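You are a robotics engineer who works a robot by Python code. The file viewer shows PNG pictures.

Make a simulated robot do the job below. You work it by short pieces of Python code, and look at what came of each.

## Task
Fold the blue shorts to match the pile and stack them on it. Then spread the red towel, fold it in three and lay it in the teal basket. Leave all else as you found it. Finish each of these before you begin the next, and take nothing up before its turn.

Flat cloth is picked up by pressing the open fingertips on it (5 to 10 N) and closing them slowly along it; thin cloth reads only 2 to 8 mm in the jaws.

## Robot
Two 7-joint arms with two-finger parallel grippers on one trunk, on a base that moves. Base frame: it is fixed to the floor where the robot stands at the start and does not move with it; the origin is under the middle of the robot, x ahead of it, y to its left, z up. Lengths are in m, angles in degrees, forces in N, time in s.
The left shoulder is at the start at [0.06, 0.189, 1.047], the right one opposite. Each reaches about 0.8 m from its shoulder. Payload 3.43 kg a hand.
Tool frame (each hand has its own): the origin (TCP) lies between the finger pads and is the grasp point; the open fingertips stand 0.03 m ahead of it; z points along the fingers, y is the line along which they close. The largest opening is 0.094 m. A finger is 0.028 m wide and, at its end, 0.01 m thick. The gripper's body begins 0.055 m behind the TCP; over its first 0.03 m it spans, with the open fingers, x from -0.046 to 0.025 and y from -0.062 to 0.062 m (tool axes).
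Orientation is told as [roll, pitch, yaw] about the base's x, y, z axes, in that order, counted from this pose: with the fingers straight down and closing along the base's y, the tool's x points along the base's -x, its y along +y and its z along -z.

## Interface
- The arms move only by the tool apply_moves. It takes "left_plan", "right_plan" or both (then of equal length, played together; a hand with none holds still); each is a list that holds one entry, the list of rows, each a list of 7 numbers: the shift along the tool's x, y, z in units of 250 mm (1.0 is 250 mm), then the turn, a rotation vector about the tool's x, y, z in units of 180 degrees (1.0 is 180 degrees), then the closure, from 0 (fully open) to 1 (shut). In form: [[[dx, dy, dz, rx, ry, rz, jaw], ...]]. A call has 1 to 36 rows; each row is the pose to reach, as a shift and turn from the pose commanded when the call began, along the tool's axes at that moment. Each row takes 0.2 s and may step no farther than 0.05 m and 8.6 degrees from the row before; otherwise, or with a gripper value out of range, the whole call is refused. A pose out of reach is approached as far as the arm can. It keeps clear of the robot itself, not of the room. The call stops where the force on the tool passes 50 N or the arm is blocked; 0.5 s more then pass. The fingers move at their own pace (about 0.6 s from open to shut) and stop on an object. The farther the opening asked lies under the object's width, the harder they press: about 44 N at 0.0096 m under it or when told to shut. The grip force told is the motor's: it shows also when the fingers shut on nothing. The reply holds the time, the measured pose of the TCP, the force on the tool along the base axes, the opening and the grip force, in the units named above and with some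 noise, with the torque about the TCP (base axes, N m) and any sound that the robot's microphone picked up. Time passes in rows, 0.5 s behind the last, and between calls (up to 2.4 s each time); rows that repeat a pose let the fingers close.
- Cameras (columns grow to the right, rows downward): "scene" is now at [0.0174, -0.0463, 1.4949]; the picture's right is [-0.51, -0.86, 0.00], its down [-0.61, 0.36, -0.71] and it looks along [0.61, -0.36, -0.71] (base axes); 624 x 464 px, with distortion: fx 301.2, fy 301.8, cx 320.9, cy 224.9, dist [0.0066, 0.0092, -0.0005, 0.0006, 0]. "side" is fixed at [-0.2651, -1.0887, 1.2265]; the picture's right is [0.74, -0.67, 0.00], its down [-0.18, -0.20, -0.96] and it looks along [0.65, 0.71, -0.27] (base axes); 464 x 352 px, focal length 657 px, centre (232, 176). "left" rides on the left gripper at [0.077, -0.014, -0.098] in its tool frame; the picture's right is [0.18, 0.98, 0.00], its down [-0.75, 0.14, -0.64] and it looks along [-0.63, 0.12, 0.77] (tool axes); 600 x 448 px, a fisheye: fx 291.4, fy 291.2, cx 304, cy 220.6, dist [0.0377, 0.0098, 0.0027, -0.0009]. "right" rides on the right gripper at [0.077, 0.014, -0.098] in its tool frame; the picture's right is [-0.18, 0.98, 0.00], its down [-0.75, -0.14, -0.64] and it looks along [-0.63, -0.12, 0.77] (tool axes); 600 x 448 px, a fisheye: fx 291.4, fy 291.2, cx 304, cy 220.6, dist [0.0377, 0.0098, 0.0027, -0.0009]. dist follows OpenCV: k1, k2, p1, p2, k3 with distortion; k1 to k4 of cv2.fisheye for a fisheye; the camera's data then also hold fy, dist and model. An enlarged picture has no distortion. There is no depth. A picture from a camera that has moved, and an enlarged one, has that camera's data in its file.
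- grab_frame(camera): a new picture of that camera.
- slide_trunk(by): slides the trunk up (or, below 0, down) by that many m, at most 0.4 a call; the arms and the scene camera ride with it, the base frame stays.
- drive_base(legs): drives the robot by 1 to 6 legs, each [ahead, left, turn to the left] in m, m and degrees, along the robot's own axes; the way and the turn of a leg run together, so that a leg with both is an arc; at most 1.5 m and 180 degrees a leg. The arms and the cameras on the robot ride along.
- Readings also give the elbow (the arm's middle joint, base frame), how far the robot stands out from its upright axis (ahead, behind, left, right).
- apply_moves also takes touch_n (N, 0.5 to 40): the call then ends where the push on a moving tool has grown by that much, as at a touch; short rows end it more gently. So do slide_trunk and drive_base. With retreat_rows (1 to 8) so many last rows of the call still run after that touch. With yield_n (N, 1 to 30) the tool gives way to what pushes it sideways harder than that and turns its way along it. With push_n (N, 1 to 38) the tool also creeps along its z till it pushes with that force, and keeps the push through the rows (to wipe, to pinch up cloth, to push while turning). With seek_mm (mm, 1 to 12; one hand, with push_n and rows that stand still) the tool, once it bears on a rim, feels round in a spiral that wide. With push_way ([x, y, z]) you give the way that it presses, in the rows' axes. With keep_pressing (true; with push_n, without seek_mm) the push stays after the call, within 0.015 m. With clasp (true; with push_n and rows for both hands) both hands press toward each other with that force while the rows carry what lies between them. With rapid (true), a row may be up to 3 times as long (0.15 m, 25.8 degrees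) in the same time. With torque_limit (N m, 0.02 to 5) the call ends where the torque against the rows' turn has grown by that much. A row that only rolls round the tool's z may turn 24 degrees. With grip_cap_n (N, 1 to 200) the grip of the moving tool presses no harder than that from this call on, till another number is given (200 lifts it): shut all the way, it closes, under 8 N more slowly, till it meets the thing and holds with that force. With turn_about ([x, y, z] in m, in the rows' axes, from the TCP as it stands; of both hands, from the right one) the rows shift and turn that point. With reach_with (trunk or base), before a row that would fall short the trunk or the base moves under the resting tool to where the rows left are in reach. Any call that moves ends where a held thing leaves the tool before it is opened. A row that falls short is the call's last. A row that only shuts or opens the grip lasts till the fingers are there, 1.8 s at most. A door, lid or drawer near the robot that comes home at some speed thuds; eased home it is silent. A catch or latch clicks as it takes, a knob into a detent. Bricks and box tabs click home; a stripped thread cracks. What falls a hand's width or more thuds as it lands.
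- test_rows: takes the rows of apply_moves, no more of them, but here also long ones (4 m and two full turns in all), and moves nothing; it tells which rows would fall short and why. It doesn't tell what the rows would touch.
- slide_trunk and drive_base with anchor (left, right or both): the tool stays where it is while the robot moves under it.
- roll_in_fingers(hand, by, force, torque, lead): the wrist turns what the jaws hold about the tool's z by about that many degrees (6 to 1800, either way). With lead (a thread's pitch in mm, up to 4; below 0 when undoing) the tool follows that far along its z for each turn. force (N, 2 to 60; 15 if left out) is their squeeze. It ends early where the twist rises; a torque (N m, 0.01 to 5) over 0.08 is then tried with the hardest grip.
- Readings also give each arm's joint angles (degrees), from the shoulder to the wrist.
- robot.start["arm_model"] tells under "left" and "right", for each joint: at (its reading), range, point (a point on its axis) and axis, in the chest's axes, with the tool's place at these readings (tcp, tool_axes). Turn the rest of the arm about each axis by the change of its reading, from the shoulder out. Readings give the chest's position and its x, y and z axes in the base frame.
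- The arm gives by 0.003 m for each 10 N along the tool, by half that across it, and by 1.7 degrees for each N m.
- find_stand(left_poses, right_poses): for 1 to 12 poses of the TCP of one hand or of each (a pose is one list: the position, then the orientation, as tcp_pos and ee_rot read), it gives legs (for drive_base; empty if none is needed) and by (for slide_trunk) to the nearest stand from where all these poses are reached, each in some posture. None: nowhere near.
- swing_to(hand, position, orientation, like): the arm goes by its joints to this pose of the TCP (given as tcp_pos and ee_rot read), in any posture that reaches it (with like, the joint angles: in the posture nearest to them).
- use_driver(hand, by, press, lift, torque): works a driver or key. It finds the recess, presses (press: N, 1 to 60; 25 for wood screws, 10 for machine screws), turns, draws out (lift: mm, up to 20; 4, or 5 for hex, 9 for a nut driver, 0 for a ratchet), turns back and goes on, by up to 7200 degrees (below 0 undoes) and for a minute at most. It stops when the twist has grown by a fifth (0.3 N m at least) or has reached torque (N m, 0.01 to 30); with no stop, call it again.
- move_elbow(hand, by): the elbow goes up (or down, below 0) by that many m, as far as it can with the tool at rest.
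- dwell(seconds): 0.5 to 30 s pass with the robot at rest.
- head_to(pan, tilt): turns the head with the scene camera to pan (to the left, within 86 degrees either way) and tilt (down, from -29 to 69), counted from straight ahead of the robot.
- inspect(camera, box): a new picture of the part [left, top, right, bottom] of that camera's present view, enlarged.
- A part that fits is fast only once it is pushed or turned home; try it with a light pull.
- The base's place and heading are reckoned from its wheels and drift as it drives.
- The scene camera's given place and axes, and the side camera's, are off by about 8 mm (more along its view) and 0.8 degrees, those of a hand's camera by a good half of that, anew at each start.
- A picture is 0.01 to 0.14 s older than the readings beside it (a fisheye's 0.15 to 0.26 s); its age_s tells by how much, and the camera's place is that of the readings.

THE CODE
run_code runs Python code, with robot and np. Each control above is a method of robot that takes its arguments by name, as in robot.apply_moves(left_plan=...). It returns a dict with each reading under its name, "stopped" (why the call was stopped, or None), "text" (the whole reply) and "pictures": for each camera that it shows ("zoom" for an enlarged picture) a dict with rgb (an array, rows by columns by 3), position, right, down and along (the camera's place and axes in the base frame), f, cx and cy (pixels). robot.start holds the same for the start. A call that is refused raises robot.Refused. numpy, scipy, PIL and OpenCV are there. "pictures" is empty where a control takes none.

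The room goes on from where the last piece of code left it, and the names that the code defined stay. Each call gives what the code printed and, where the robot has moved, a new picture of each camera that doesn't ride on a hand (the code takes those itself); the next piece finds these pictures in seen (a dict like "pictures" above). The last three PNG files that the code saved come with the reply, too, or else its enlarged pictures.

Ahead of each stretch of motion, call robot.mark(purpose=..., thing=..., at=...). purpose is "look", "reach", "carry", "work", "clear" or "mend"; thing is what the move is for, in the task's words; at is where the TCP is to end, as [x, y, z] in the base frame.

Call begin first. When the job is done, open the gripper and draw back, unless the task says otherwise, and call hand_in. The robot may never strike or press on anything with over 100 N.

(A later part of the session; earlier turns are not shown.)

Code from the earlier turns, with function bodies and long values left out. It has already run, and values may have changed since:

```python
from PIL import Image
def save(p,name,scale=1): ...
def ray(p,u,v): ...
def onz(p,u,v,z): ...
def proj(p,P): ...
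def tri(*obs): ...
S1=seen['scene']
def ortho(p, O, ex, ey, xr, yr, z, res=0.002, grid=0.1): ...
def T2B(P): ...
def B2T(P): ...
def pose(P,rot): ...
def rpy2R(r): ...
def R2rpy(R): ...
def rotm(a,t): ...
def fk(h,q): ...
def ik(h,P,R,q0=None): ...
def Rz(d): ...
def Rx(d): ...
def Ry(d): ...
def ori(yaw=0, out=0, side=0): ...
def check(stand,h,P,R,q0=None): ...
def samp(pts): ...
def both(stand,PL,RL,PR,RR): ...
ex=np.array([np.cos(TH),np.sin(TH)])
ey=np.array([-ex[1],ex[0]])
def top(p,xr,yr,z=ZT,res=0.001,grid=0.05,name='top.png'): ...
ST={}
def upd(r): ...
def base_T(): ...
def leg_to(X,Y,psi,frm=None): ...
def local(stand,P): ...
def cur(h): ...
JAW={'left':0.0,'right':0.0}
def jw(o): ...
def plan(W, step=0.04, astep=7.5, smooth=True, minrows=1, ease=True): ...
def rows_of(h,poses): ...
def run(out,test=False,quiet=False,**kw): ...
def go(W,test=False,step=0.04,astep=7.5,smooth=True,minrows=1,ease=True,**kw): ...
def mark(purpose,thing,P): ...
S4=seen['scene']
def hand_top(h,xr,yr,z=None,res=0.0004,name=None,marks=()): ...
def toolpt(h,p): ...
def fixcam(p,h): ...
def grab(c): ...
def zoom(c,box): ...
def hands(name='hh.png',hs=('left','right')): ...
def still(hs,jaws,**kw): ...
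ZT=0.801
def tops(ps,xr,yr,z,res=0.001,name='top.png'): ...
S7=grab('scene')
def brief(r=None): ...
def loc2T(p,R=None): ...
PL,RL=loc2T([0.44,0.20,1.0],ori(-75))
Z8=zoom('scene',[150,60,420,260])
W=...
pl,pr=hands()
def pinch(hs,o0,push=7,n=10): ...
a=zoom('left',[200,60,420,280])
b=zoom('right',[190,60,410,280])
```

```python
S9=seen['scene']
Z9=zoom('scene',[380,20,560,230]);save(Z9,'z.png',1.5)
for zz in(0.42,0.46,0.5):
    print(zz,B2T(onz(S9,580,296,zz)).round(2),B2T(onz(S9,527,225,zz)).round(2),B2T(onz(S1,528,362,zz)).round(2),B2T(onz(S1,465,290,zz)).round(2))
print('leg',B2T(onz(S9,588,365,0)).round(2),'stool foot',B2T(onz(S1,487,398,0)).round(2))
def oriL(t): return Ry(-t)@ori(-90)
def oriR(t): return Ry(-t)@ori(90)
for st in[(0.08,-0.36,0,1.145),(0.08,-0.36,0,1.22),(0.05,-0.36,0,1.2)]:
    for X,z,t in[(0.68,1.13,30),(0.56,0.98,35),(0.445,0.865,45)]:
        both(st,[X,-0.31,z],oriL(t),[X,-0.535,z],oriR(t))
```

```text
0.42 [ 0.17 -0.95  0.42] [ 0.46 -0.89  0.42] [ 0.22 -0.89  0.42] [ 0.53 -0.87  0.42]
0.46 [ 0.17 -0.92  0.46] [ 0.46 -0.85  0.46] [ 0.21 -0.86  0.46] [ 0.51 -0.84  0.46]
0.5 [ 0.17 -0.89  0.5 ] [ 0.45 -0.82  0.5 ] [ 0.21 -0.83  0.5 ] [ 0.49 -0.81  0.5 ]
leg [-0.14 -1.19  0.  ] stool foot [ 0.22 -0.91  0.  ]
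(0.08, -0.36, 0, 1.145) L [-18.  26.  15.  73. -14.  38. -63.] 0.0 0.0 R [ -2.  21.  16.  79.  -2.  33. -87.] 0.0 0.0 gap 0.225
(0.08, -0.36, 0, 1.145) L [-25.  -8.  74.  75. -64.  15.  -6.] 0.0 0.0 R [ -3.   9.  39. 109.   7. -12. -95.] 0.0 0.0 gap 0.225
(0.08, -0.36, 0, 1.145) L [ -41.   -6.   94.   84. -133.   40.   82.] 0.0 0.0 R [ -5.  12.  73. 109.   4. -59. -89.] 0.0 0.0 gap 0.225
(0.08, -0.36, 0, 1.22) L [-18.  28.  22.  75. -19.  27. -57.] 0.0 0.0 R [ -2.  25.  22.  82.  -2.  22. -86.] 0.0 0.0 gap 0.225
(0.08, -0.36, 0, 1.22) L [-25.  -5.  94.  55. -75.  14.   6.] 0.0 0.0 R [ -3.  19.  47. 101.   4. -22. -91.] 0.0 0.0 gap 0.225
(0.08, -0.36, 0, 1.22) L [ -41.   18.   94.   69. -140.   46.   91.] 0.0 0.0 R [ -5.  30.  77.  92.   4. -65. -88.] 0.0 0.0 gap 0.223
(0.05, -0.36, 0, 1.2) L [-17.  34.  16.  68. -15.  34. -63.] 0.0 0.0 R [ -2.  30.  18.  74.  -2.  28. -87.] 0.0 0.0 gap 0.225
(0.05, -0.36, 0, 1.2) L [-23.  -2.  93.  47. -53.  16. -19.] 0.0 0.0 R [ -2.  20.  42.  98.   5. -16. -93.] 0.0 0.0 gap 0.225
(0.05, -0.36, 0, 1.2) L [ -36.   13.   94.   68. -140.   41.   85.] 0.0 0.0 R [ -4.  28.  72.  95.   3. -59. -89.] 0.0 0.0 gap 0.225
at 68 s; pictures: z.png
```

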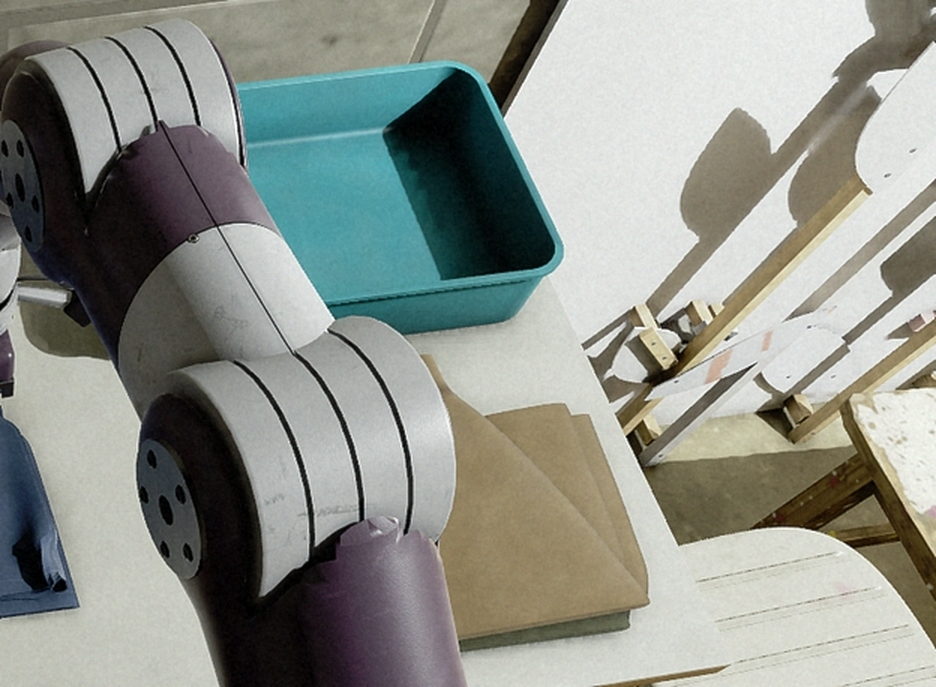

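```python
a=ortho(S9,(0,0),ex,ey,(-0.9,0.7),(-1.3,0.5),0.0,0.003,0.2);b=ortho(S7,(0,0),ex,ey,(-0.9,0.7),(-1.3,0.5),0.0,0.003,0.2)
Image.fromarray(np.hstack([a,b])).save('top.png')
def inplane(h,stand,P,tilt,yaw):
    # tool z leans by tilt within the arm's own plane; tool turned so that it closes (nearly) along X
    sh=np.array(stand[:2])+Rz(stand[2])[:2,:2]@np.array([0.059,0.189 if h=='left' else -0.189])
    az=np.degrees(np.arctan2(P[1]-sh[1],P[0]-sh[0]))
    z=Rz(az)@np.array([np.sin(np.radians(tilt)),0,-np.cos(np.radians(tilt))])
    x0=(ori(yaw))[:,0];y=np.cross(z,x0);y/=np.linalg.norm(y);x=np.cross(y,z)
    return np.stack([x,y,z],1)
for st in[(-0.05,-0.425,0,1.145),(-0.08,-0.425,0,1.145)]:
    for X,z,t in[(0.68,1.13,45),(0.56,0.98,52),(0.445,0.86,62)]:
        both(st,[X,-0.31,z],inplane('left',st,[X,-0.31,z],t,-90),[X,-0.535,z],inplane('right',st,[X,-0.535,z],t,90))
```

```text
(-0.05, -0.425, 0, 1.145) L [ -6.  45.   9.  54.  -0.  28. -85.] 0.0 0.0 R [ -7.  45.   9.  53.   0.  28. -85.] 0.0 0.0 gap 0.225
(-0.05, -0.425, 0, 1.145) L [ -8.  27.  38.  85.   0. -22. -85.] 0.0 0.0 R [ -8.  27.  38.  85.  -0. -22. -85.] 0.0 0.0 gap 0.225
(-0.05, -0.425, 0, 1.145) L [-10.  32.  65.  86.   0. -64. -85.] 0.0 0.0 R [-10.  32.  65.  86.  -0. -64. -85.] 0.0 0.0 gap 0.225
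(-0.08, -0.425, 0, 1.145) L [ -6.  57.   1.  41.  -0.  36. -86.] 0.0 0.0 R [ -6.  58.   1.  40.   0.  36. -86.] 0.0 0.0 gap 0.225
(-0.08, -0.425, 0, 1.145) L [ -7.  32.  34.  79.   0. -18. -86.] 0.0 0.0 R [ -8.  32.  34.  79.  -0. -18. -85.] 0.0 0.0 gap 0.225
(-0.08, -0.425, 0, 1.145) L [ -9.  35.  60.  82.   0. -60. -86.] 0.0 0.0 R [-10.  35.  60.  82.  -0. -60. -85.] 0.0 0.0 gap 0.225
at 68 s; pictures: top.png
```

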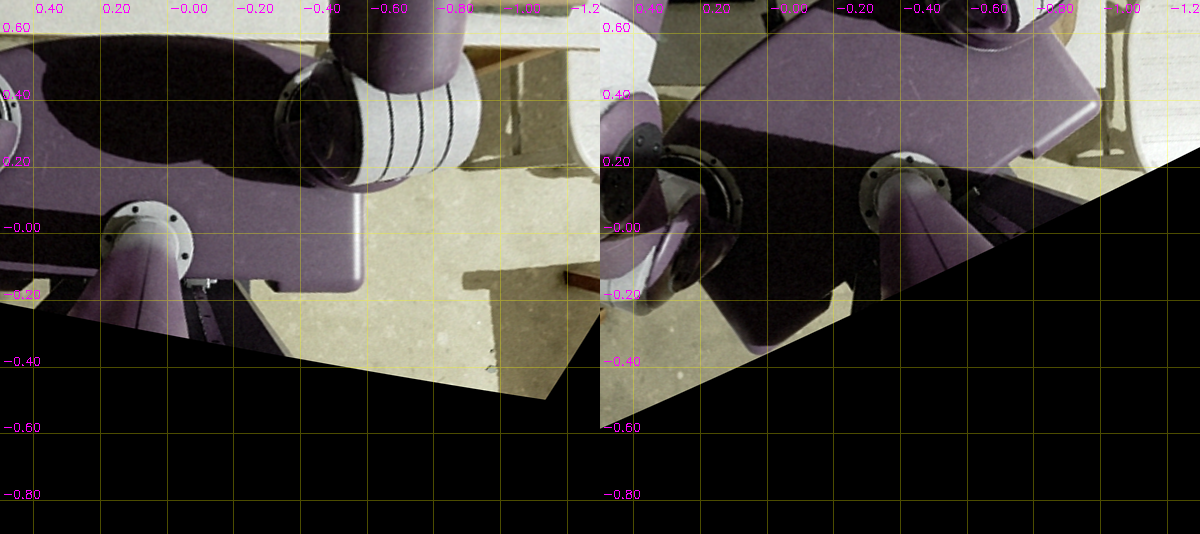

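```python
mark('carry','blue shorts',[0.71,0.137,1.14])
b=base_T()
W={'left':[([0.73,0.137,0.93],ori(-90),0),([0.72,0.137,1.04],oriL(15),0),([0.705,0.137,1.14],oriL(32),0)],
   'right':[([0.73,-0.0886,0.933],ori(90),0),([0.72,-0.0886,1.043],oriR(15),0),([0.705,-0.0886,1.143],oriR(32),0)]}
go(W,test=True,step=0.025)
go(W,step=0.025)
hands();
```

```text
13 rows; every row is in reach
t=70.7 stop=None base=[ 0.188  0.026 -0.9  ] chest=1.145
 left P=[0.7064 0.1382 1.1352] rot=[ 31.3  -0.2 -90.2] F=[ 0.4 -0.7 -1.3] open=0.0078 grip=40.2 q=[-11.3, 16.2, -1.4, 111.3, -14.9, 23.7, -66.2]
 right P=[ 0.705  -0.0875  1.1392] rot=[-31.8   0.3  89.6] F=[ 0.2  1.2 -1.5] open=0.0076 grip=29.3 q=[-13.3, 6.2, 18.4, 98.6, -16.1, 26.6, -64.5]
at 71 s; pictures: scene, side, hh.png
```

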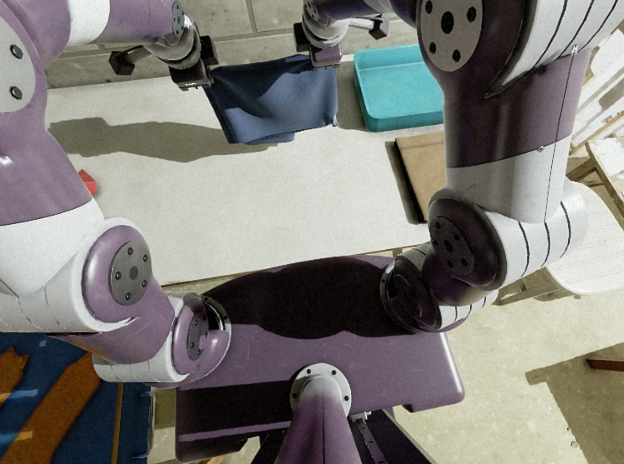

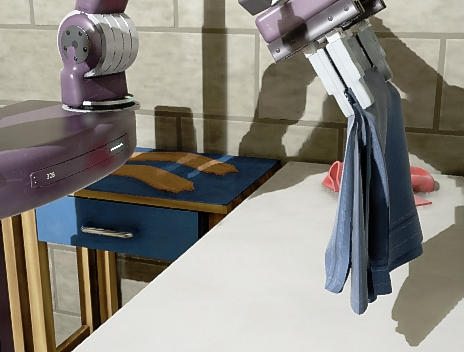

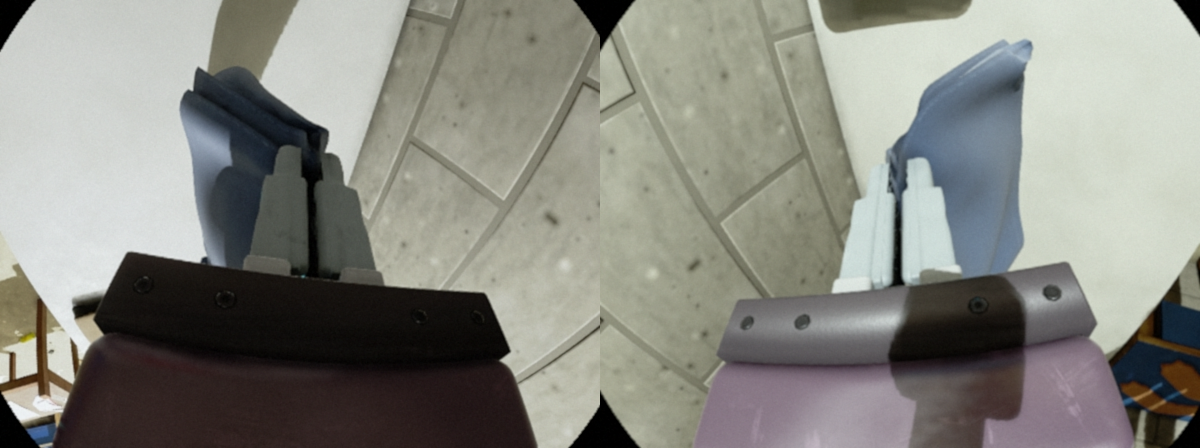

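```python
mark('carry','blue shorts',[0.47,-0.315,1.14])
upd(robot.drive_base(legs=[leg_to(-0.05,-0.425,0)]));brief()
pl,pr=hands();S10=grab('scene')
tops([pl,S10,pr],(0.35,0.85),(-0.68,-0.18),ZT+0.03)
```

```text
t=74.5 stop=None base=[-0.045 -0.439  0.4  ] chest=1.145
 left P=[ 0.4713 -0.3179  1.1343] rot=[ 31.4   0.  -89.2] F=[-0.1 -0.3 -1.1] open=0.0078 grip=40.4 q=[-11.4, 16.1, -1.3, 111.5, -15.7, 23.5, -65.5]
 right P=[ 0.4745 -0.5438  1.139 ] rot=[-31.7   0.3  90.6] F=[ 0.2  1.2 -0.8] open=0.0076 grip=29.6 q=[-13.3, 6.2, 18.4, 98.6, -16.0, 26.5, -64.5]
at 75 s; pictures: scene, side, hh.png, top.png
```

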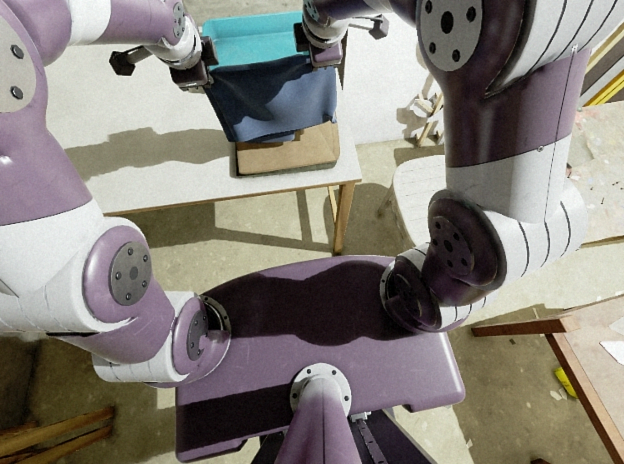

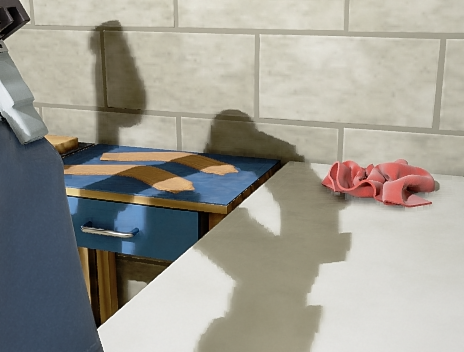

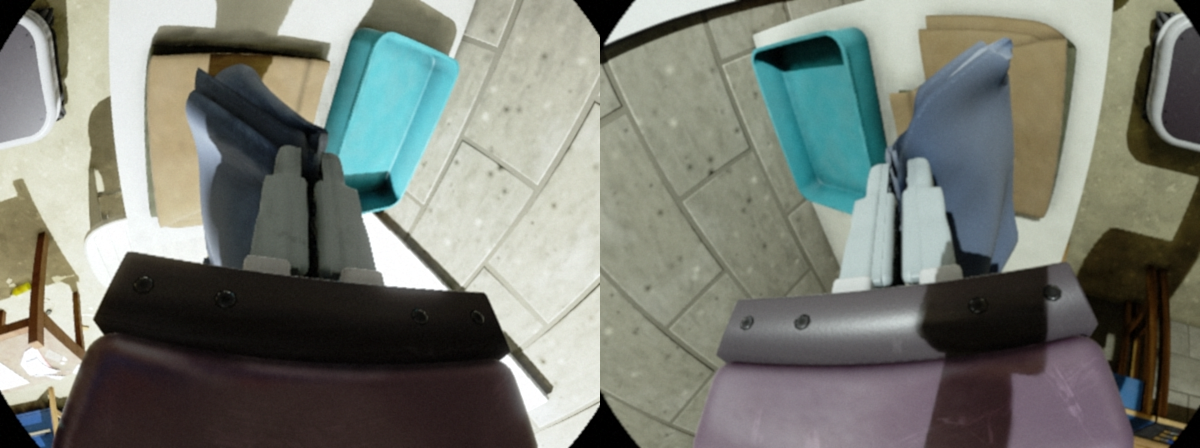

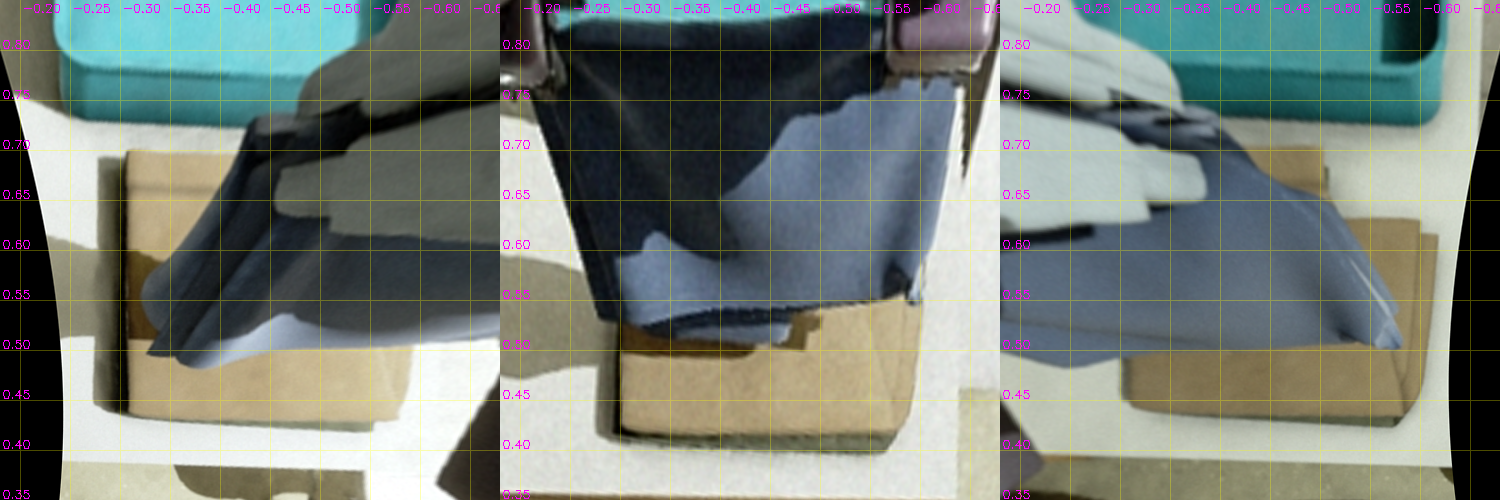

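```python
YL,YR=-0.331,-0.556
st=tuple(base_T())+(1.145,)
def lay(X,z,t,o=0):
    PL=[X,YL,z];PR=[X-0.002,YR,z+0.004]
    return (PL,inplane('left',st,PL,t,-90),o),(PR,inplane('right',st,PR,t,90),o)
def mk(pts):
    a=[lay(*p) for p in pts];return {'left':[x[0] for x in a],'right':[x[1] for x in a]}
mark('carry','blue shorts',[0.672,YL,1.115])
W=mk([(0.60,1.14,40),(0.665,1.128,45),(0.672,1.115,45)])
go(W,test=True,step=0.018)
go(W,step=0.018)
pl,pr=hands();S10=grab('scene');Z=zoom('scene',[180,20,380,190]);save(Z,'z.png',1.3)
```

```text
12 rows; every row is in reach
t=78.6 stop=None base=[-0.045 -0.439  0.4  ] chest=1.145
 left P=[ 0.6713 -0.3326  1.1161] rot=[ 45.   -3.6 -93.6] F=[ 0.3 -0.6 -0.3] open=0.0076 grip=39.4 q=[-7.2, 49.1, -5.5, 70.3, 0.6, 20.9, -85.7]
 right P=[ 0.6685 -0.5576  1.1197] rot=[-44.7  -3.   93.2] F=[ 0.4  1.2 -0.9] open=0.0074 grip=28.5 q=[-6.1, 40.8, 9.6, 62.3, -0.3, 22.3, -85.3]
at 79 s; pictures: scene, side, hh.png, z.png
```

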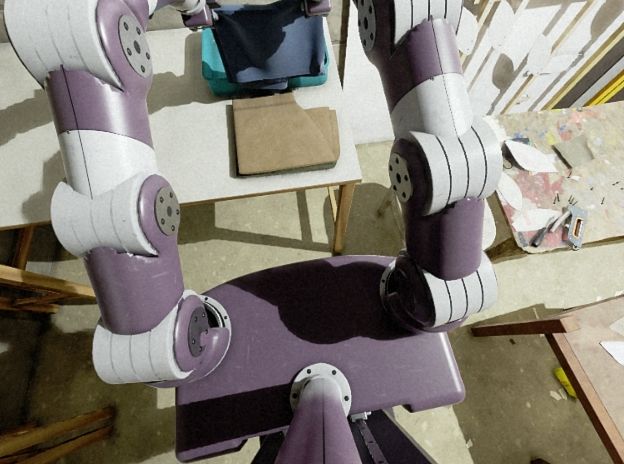

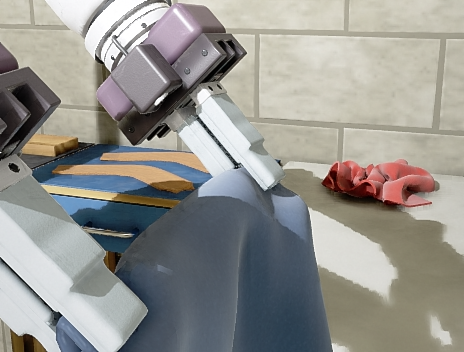

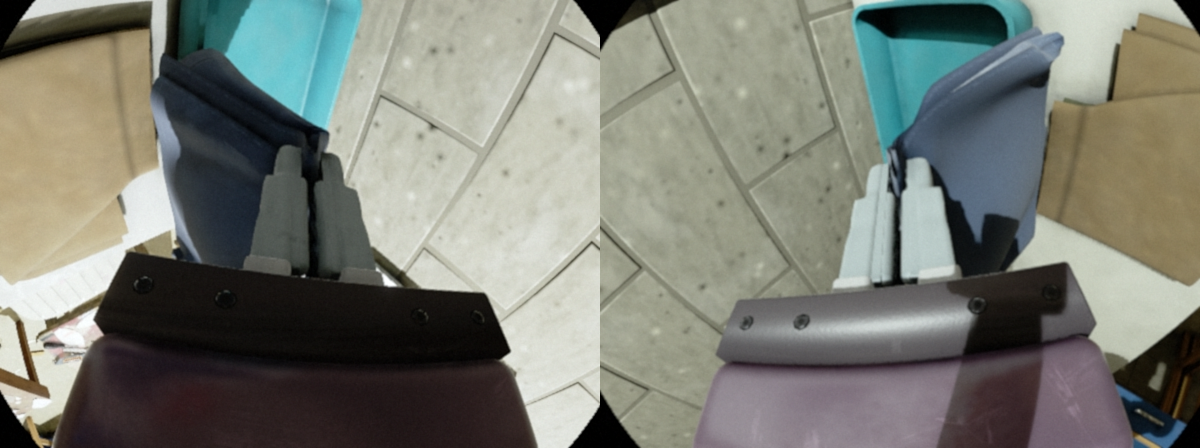

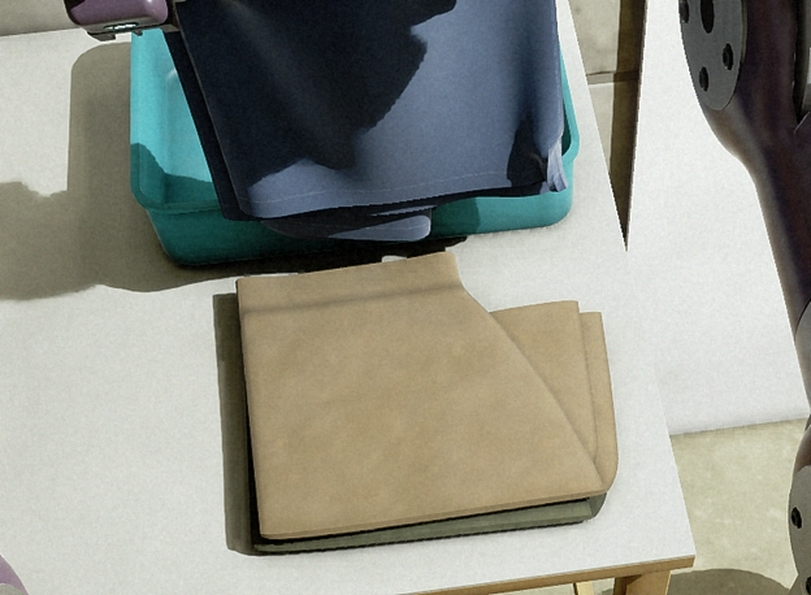

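```python
for zz in(0.84,0.85,0.86,0.87): print(zz,B2T(onz(Z,430/1.3,240/1.3,zz)).round(3),B2T(onz(Z,300/1.3,237/1.3,zz)).round(3))
print('pile far',B2T(onz(Z,450/1.3,252/1.3,0.831)).round(3),B2T(onz(Z,238/1.3,280/1.3,0.831)).round(3),'near',B2T(onz(Z,262/1.3,538/1.3,0.831)).round(3),B2T(onz(Z,604/1.3,492/1.3,0.831)).round(3))
X,res=tri((pl,150,30),(Z,238/1.3,280/1.3));print('pile FL',B2T(X),res)
X,res=tri((pr,540,15),(Z,601/1.3,313/1.3));print('pile FR low',B2T(X),res)
X,res=tri((pr,455,101),(Z,450/1.3,252/1.3),(pl,157,167));print('pile waist R',B2T(X),res)
X,res=tri((pr,455,101),(pl,157,167));print('pile waist R',B2T(X),res)
X,res=tri((pr,458,36),(Z,563/1.3,190/1.3));print('hem R',B2T(X),res)
X,res=tri((pl,163,54),(Z,225/1.3,218/1.3));print('hem L',B2T(X),res)
```

```text
0.84 [ 0.691 -0.472  0.84 ] [ 0.714 -0.36   0.84 ]
0.85 [ 0.681 -0.472  0.85 ] [ 0.703 -0.361  0.85 ]
0.86 [ 0.671 -0.472  0.86 ] [ 0.693 -0.363  0.86 ]
0.87 [ 0.661 -0.471  0.87 ] [ 0.683 -0.364  0.87 ]
pile far [ 0.684 -0.488  0.831] [ 0.684 -0.301  0.831] near [ 0.422 -0.303  0.831] [ 0.418 -0.576  0.831]
pile FL [ 0.70329047 -0.30451859  0.8175    ] [0.0077 0.0077]
pile FR low [ 0.62357126 -0.61288093  0.7987    ] [0.0012 0.0012]
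pile waist R [ 0.70147108 -0.49457168  0.8198    ] [0.0066 0.0073 0.0056]
pile waist R [ 0.70212809 -0.49799197  0.8243    ] [0.0043 0.0043]
hem R [ 0.69037162 -0.58922247  0.8767    ] [0.001 0.001]
hem L [ 0.68841063 -0.31422428  0.8997    ] [0.0072 0.0072]
at 79 s; pictures: none, as the robot has not moved
```

```python
YL,YR=-0.329,-0.554
mark('carry','blue shorts',[0.445,YL,0.862])
W=mk([(0.650,1.088,46),(0.60,1.045,48),(0.535,0.98,52),(0.47,0.905,58),(0.447,0.864,62)])
go(W,test=True,step=0.016)
go(W,step=0.016)
pl,pr=hands();Z=zoom('scene',[180,40,380,210]);save(Z,'z.png',1.3)
```

```text
22 rows; every row is in reach
t=84.4 stop=None base=[-0.045 -0.439  0.4  ] chest=1.144
 left P=[ 0.4462 -0.3282  0.866 ] rot=[ 62.4  -4.2 -98. ] F=[ 1.4 -0.4  5.5] open=0.0076 grip=39.3 q=[-10.0, 50.8, 30.8, 111.3, -0.5, -75.5, -85.4]
 right P=[ 0.446  -0.5527  0.8672] rot=[-62.4  -4.2  97.2] F=[-0.6  1.6  2.3] open=0.0072 grip=28.1 q=[-10.4, 28.8, 66.3, 87.0, 1.3, -64.6, -85.2]
at 85 s; pictures: scene, side, hh.png, z.png
```

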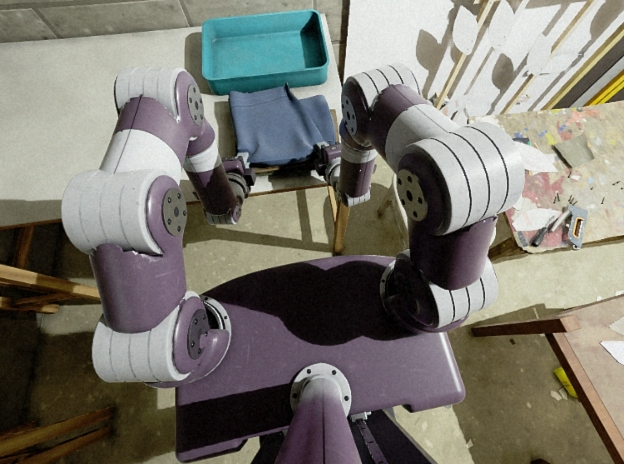

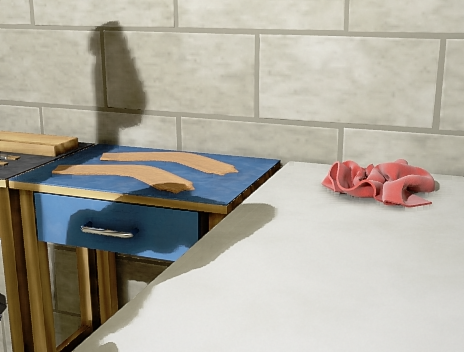

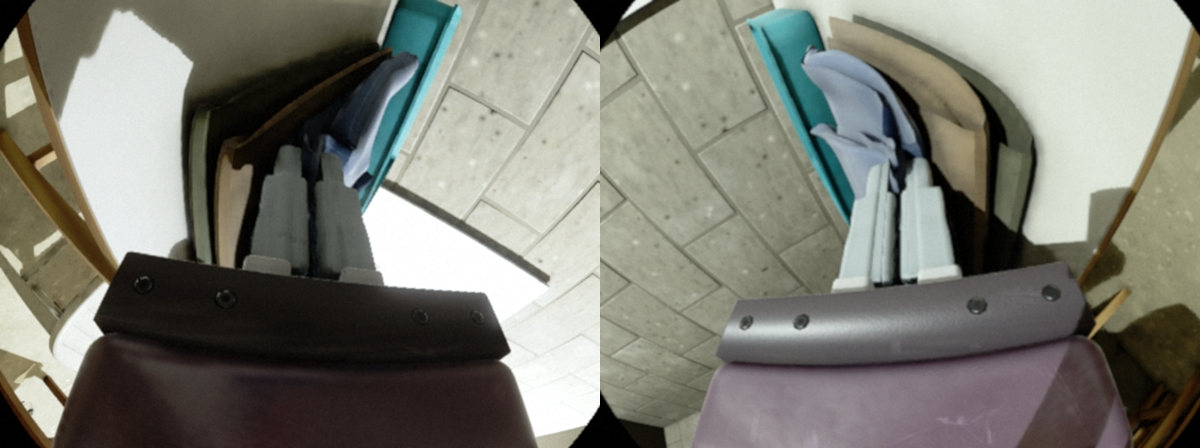

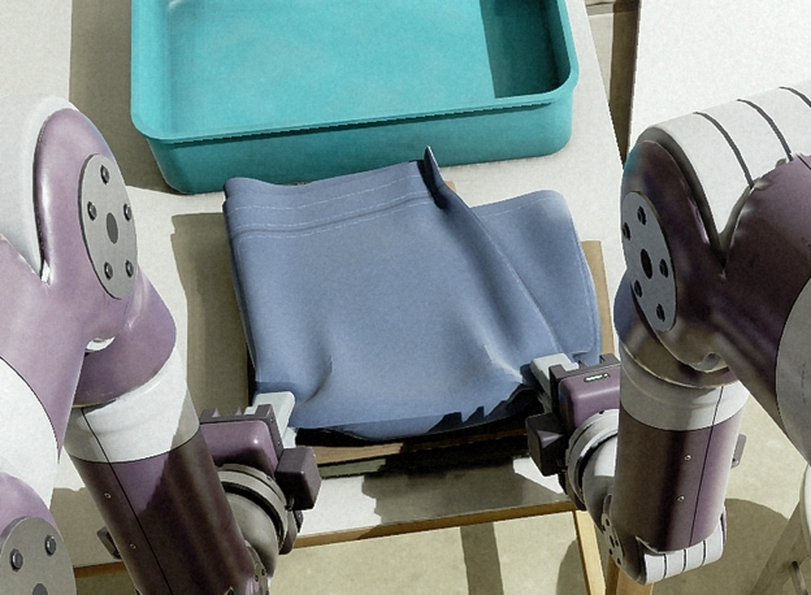

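```python
def T(p,u,v,z): return B2T(onz(p,u,v,z)).round(3)
print('blue waist L',T(Z,226/1.3,180/1.3,0.875),'waist mid',T(Z,330/1.3,177/1.3,0.858),'hem R',T(Z,560/1.3,192/1.3,0.862),'fold mid',T(Z,400/1.3,440/1.3,0.85))
print('pile',T(Z,453/1.3,182/1.3,0.836),T(Z,598/1.3,241/1.3,0.822),T(Z,400/1.3,459/1.3,0.832))
tops([Z],(0.35,0.85),(-0.68,-0.2),0.85,0.0006)
a=zoom('left',[180,10,460,280]);b=zoom('right',[150,0,450,280])
n=min(a['rgb'].shape[0],b['rgb'].shape[0])
Image.fromarray(np.hstack([a['rgb'][:n],b['rgb'][:n]]).astype(np.uint8)).save('hh.png')
```

```text
blue waist L [ 0.673 -0.302  0.875] waist mid [ 0.679 -0.386  0.858] hem R [ 0.625 -0.577  0.862] fold mid [ 0.414 -0.414  0.85 ]
pile [ 0.677 -0.49   0.836] [ 0.604 -0.607  0.822] [ 0.409 -0.411  0.832]
at 85 s; pictures: top.png, hh.png
```

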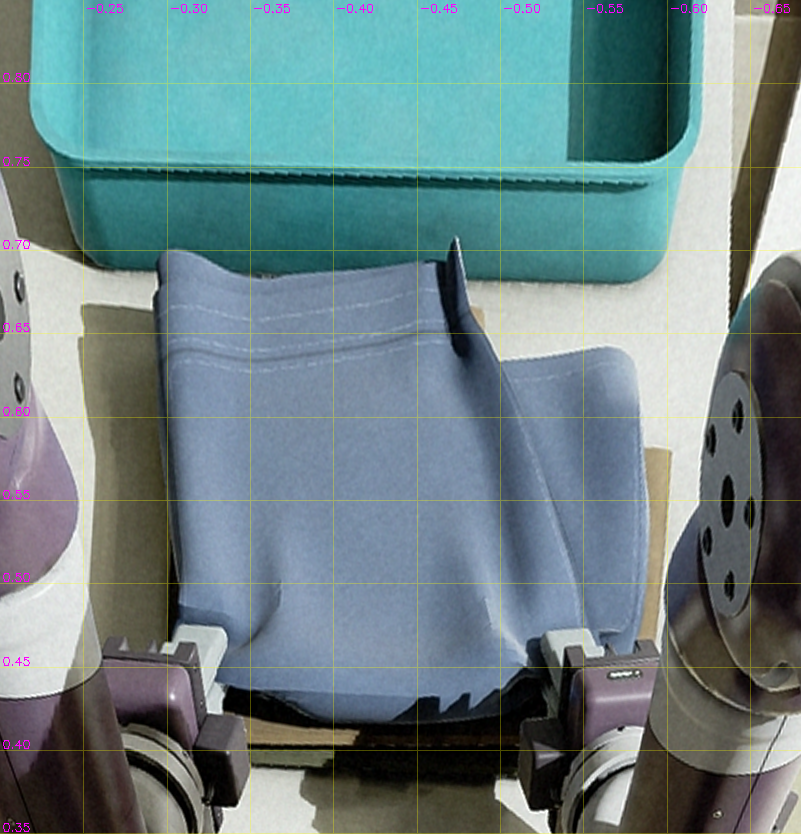

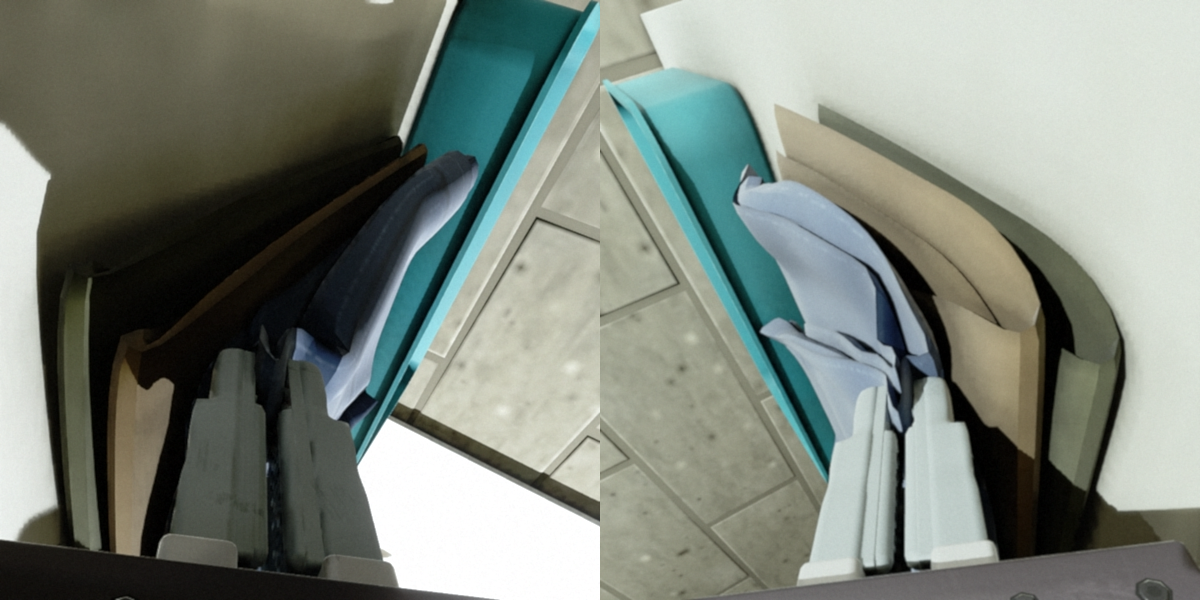

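```python
mark('clear','blue shorts',[0.38,YL,0.93])
YL,YR=-0.331,-0.557
go(mk([(0.440,0.873,62)]),minrows=2,quiet=True)
still(('left','right'),[jw(0.022)])
go(mk([(0.415,0.883,62,0.022),(0.385,0.90,60,0.024),(0.375,0.96,50,0.04)]),step=0.018)
pl,pr=hands();Z=zoom('scene',[180,40,380,210]);save(Z,'z.png',1.3)
```

```text
t=90.8 stop=None base=[-0.045 -0.439  0.4  ] chest=1.143
 left P=[ 0.4405 -0.3315  0.8713] rot=[ 61.4  -4.6 -98.4] F=[ 0.  -0.6  1.6] open=0.0224 grip=0.1 q=[-10.4, 49.1, 31.0, 113.1, -0.7, -74.8, -85.0]
 right P=[ 0.4384 -0.5573  0.8757] rot=[-61.9  -3.8  97.7] F=[0.3 1.4 0.3] open=0.0222 grip=0.0 q=[-9.6, 25.9, 66.8, 90.0, 0.3, -64.7, -85.7]
t=93.1 stop=None base=[-0.045 -0.439  0.4  ] chest=1.141
 left P=[ 0.3747 -0.331   0.9599] rot=[ 49.6  -6.1 -97.5] F=[ 0.4 -0.5  0.9] open=0.0405 grip=0.1 q=[-12.2, 23.2, 25.5, 136.7, -0.7, -55.4, -82.1]
 right P=[ 0.3735 -0.5569  0.965 ] rot=[-49.7  -5.8  96.3] F=[0.5 1.2 0. ] open=0.0401 grip=0.0 q=[-11.6, -0.9, 55.5, 119.5, 0.8, -44.1, -82.6]
at 93 s; pictures: scene, side, hh.png, z.png
```

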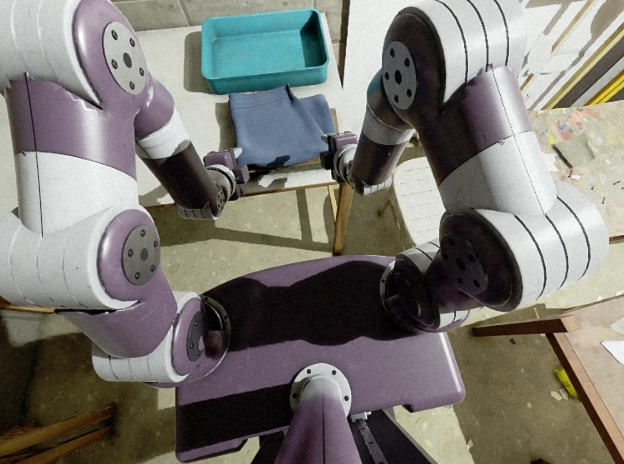

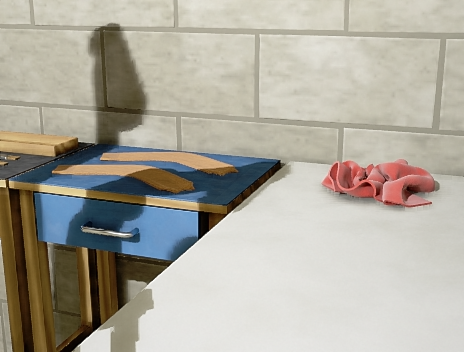

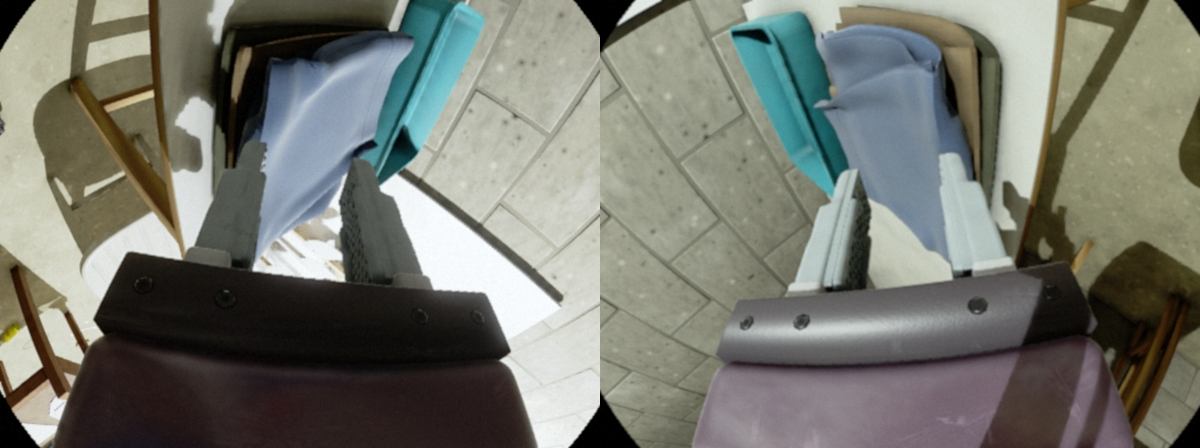

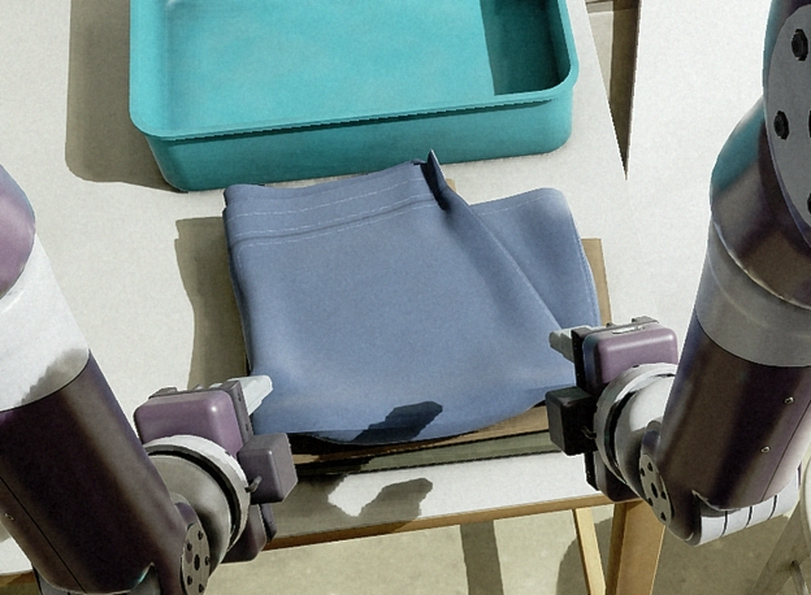

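```python
a=zoom('left',[220,10,430,220]);b=zoom('right',[190,0,410,220]);c=zoom('scene',[260,70,320,115])
n=min(a['rgb'].shape[0],b['rgb'].shape[0])
Image.fromarray(np.hstack([a['rgb'][:n],b['rgb'][:n]]).astype(np.uint8)).save('hh.png');save(c,'z.png')
X,res=tri((pl,376,146),(pr,215,105),(Z,432/1.3,150/1.3));print('flap tip',B2T(X),res)
X,res=tri((pl,376,146),(pr,215,105));print('flap tip',B2T(X),res)
X,res=tri((pl,413,38),(Z,226/1.3,187/1.3));print('waist L',B2T(X),res)
X,res=tri((pr,223,36),(Z,556/1.3,190/1.3));print('hem R',B2T(X),res)
```

```text
flap tip [ 0.69649967 -0.48439892  0.861     ] [0.0009 0.0096 0.0101]
flap tip [ 0.70465426 -0.48992546  0.8611    ] [0.0028 0.0028]
waist L [ 0.67464801 -0.30034011  0.8621    ] [0.0008 0.0008]
hem R [ 0.65770606 -0.58344566  0.8336    ] [0.006 0.006]
at 93 s; pictures: hh.png, z.png
```

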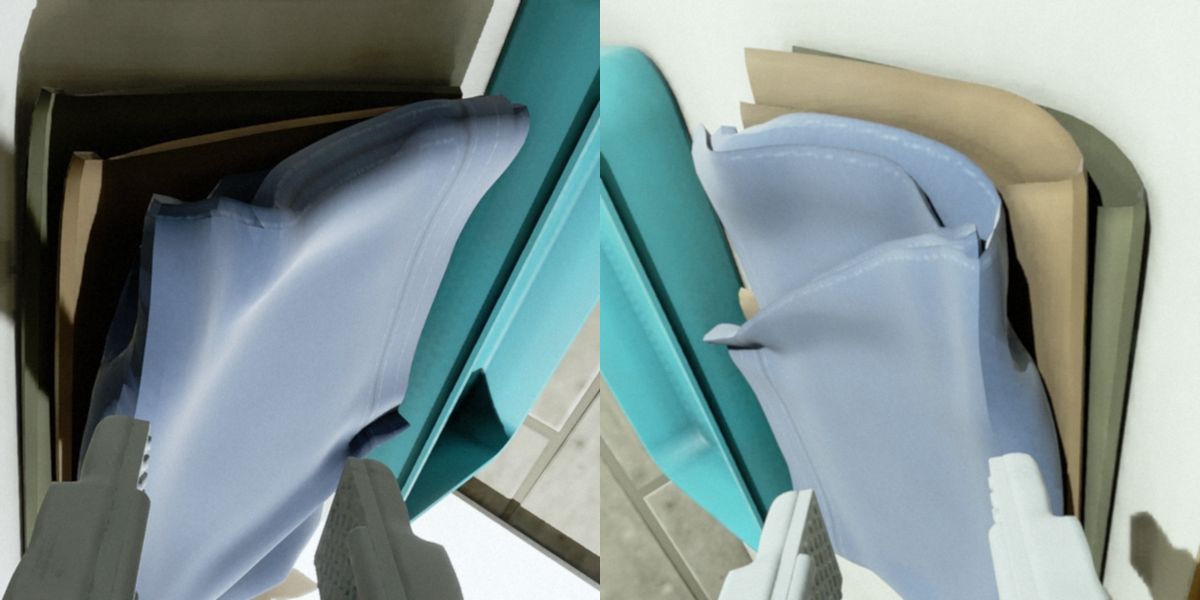

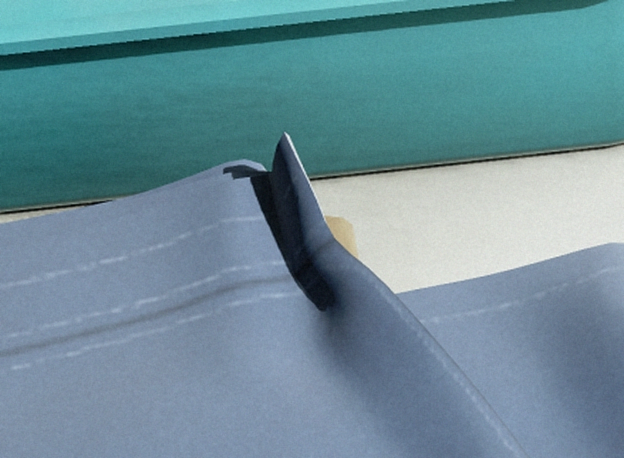

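```python
PL,RL=loc2T([0.38,0.08,1.10],ori(0,5));PR,RR=loc2T([0.36,-0.25,1.08],ori(0,5))
W={'left':[(PL,RL,0.05)],'right':[(PR,RR,0.06)]}
go(W,test=True)
mark('clear','blue shorts',PL)
go(W)
Zs=zoom('scene',[200,60,360,190]);save(Zs,'shorts.png',1.3)
mark('reach','red towel',[0.63,0.38,1.10])
upd(robot.drive_base(legs=[leg_to(0.32,0.15,25)]));brief()
S11=grab('scene');Z11=zoom('scene',[115,115,235,225]);save(Z11,'z.png',1.5)
D11=zoom('side',[310,135,450,225]);save(D11,'zs.png',2)
```

```text
16 rows; left hand would fall short: row 14, 15, 16 (row 14: joint 3, 5 at its end (1 is at the shoulder); short by 0.01 m and 7.0 degrees; another posture of the arm reaches the last pose; with reach_with the robot looks for a place from which the rows are in reach)
right hand would fall short: row 11, 12, 13, 14, 15, 16 (row 11: joint 4, 7 at its end (1 is at the shoulder); short by 0.01 m and 5.0 degrees; another posture of the arm reaches the last pose; with reach_with the robot looks for a place from which the rows are in reach)
t=96.8 stop=None base=[-0.045 -0.439  0.4  ] chest=1.145
 left P=[ 0.3458 -0.3493  1.0616] rot=[ 11.9 -14.4 -25.3] F=[ 0.  -0.4  0.1] open=0.0465 grip=0.1 q=[-23.0, 18.7, -13.1, 137.0, 152.3, -24.9, -157.2]
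 right P=[ 0.3344 -0.6422  1.0425] rot=[-15.5 -14.8  30.9] F=[ 0.2  0.2 -0.3] open=0.0547 grip=0.0 q=[-1.9, 16.1, -12.7, 147.9, 140.9, -10.8, -169.2]
  !! right hand out of reach, approached as far as the arm can: row 11 (row 11: joint 4, 7 at its end (1 is at the shoulder); short by 0.01 m and 5.0 degrees)
t=100.5 stop=None base=[ 0.322  0.15  25.9  ] chest=1.145
 left P=[0.637  0.4048 1.0613] rot=[ 11.8 -14.4   0.3] F=[ 0.4 -0.1 -0.2] open=0.0465 grip=0.0 q=[-23.1, 18.5, -13.1, 137.2, 152.3, -24.9, -157.1]
 right P=[0.7532 0.1348 1.0419] rot=[-15.6 -14.6  56.5] F=[ 0.1  0.8 -0.3] open=0.0547 grip=0.0 q=[-1.8, 15.9, -12.7, 148.1, 140.6, -10.7, -169.0]
at 101 s; pictures: scene, side, shorts.png, z.png, zs.png
```

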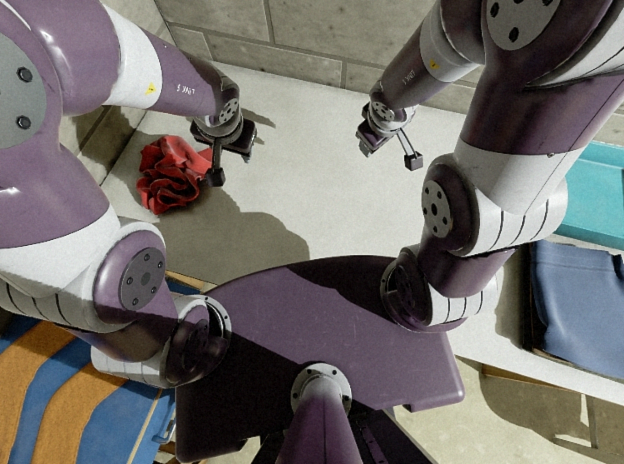

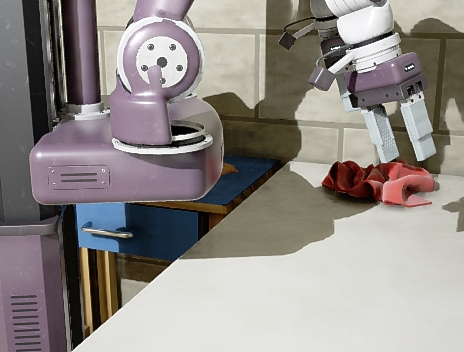

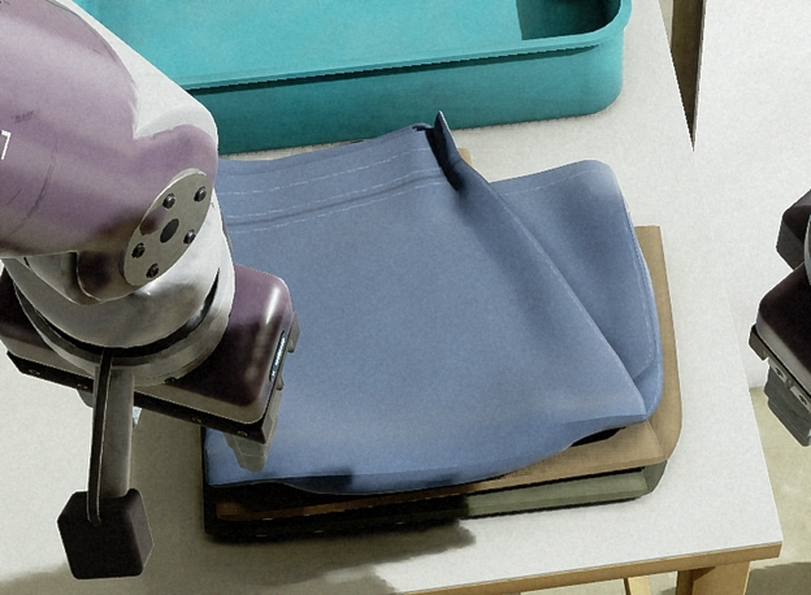

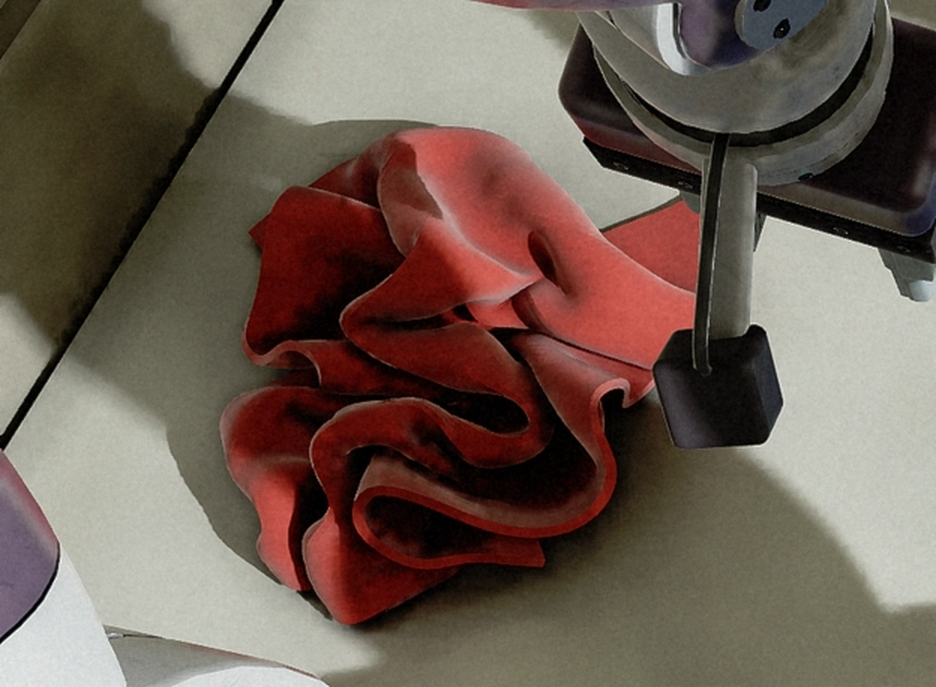

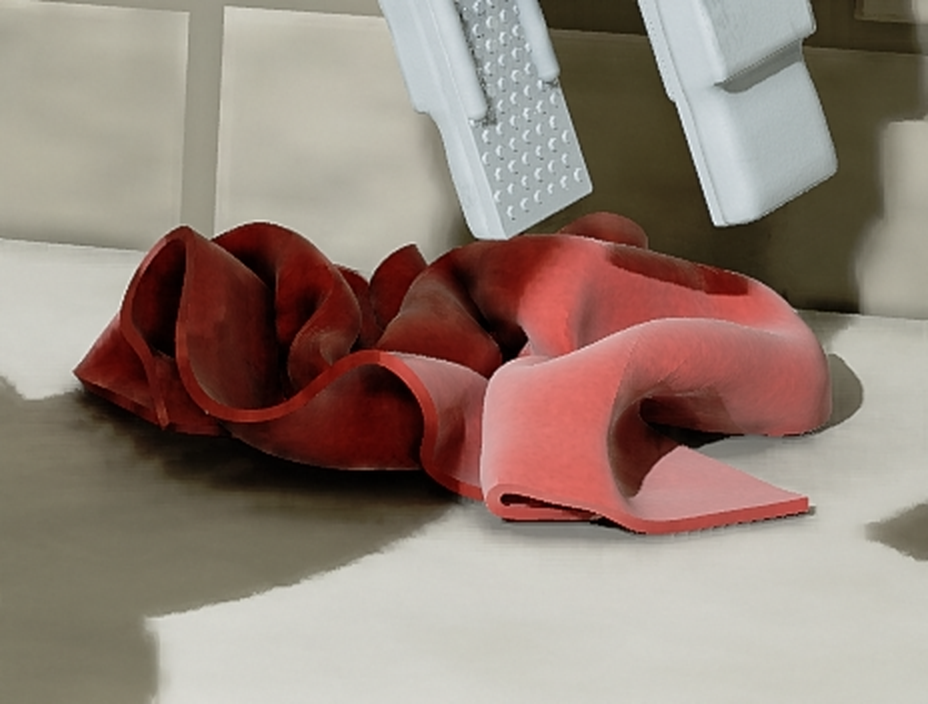

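```python
def ok_rows(out):
    a={h+'_plan':[rows_of(h,out[h][:36])] for h in out}
    t=robot.test_rows(**a)['text'];return ('every row is in reach' in t),t
def go(W,test=False,step=0.04,astep=7.5,smooth=True,minrows=1,ease=True,force=False,**kw):
    out=plan(W,step,astep,smooth,minrows,ease)
    good,t=ok_rows(out);n=len(next(iter(out.values())))
    if test: print(n,'rows;',t);return good
    if not good and not force: raise RuntimeError('not run: '+t)
    return run(out,**kw)
pl,pr=hands()
uv=proj(pl,T2B([0.67,0.66,0.82]))[0];print(uv)
ZL=zoom('left',[max(0,uv[0]-110),max(0,uv[1]-110),min(599,uv[0]+110),uv[1]+110]);save(ZL,'zl.png',1.4)
tops([Z11,S4,ZL],(0.48,0.88),(0.46,0.86),ZT+0.005,0.0008)
```

```text
[448.94663202  91.21075957]
at 101 s; pictures: hh.png, zl.png, top.png
```

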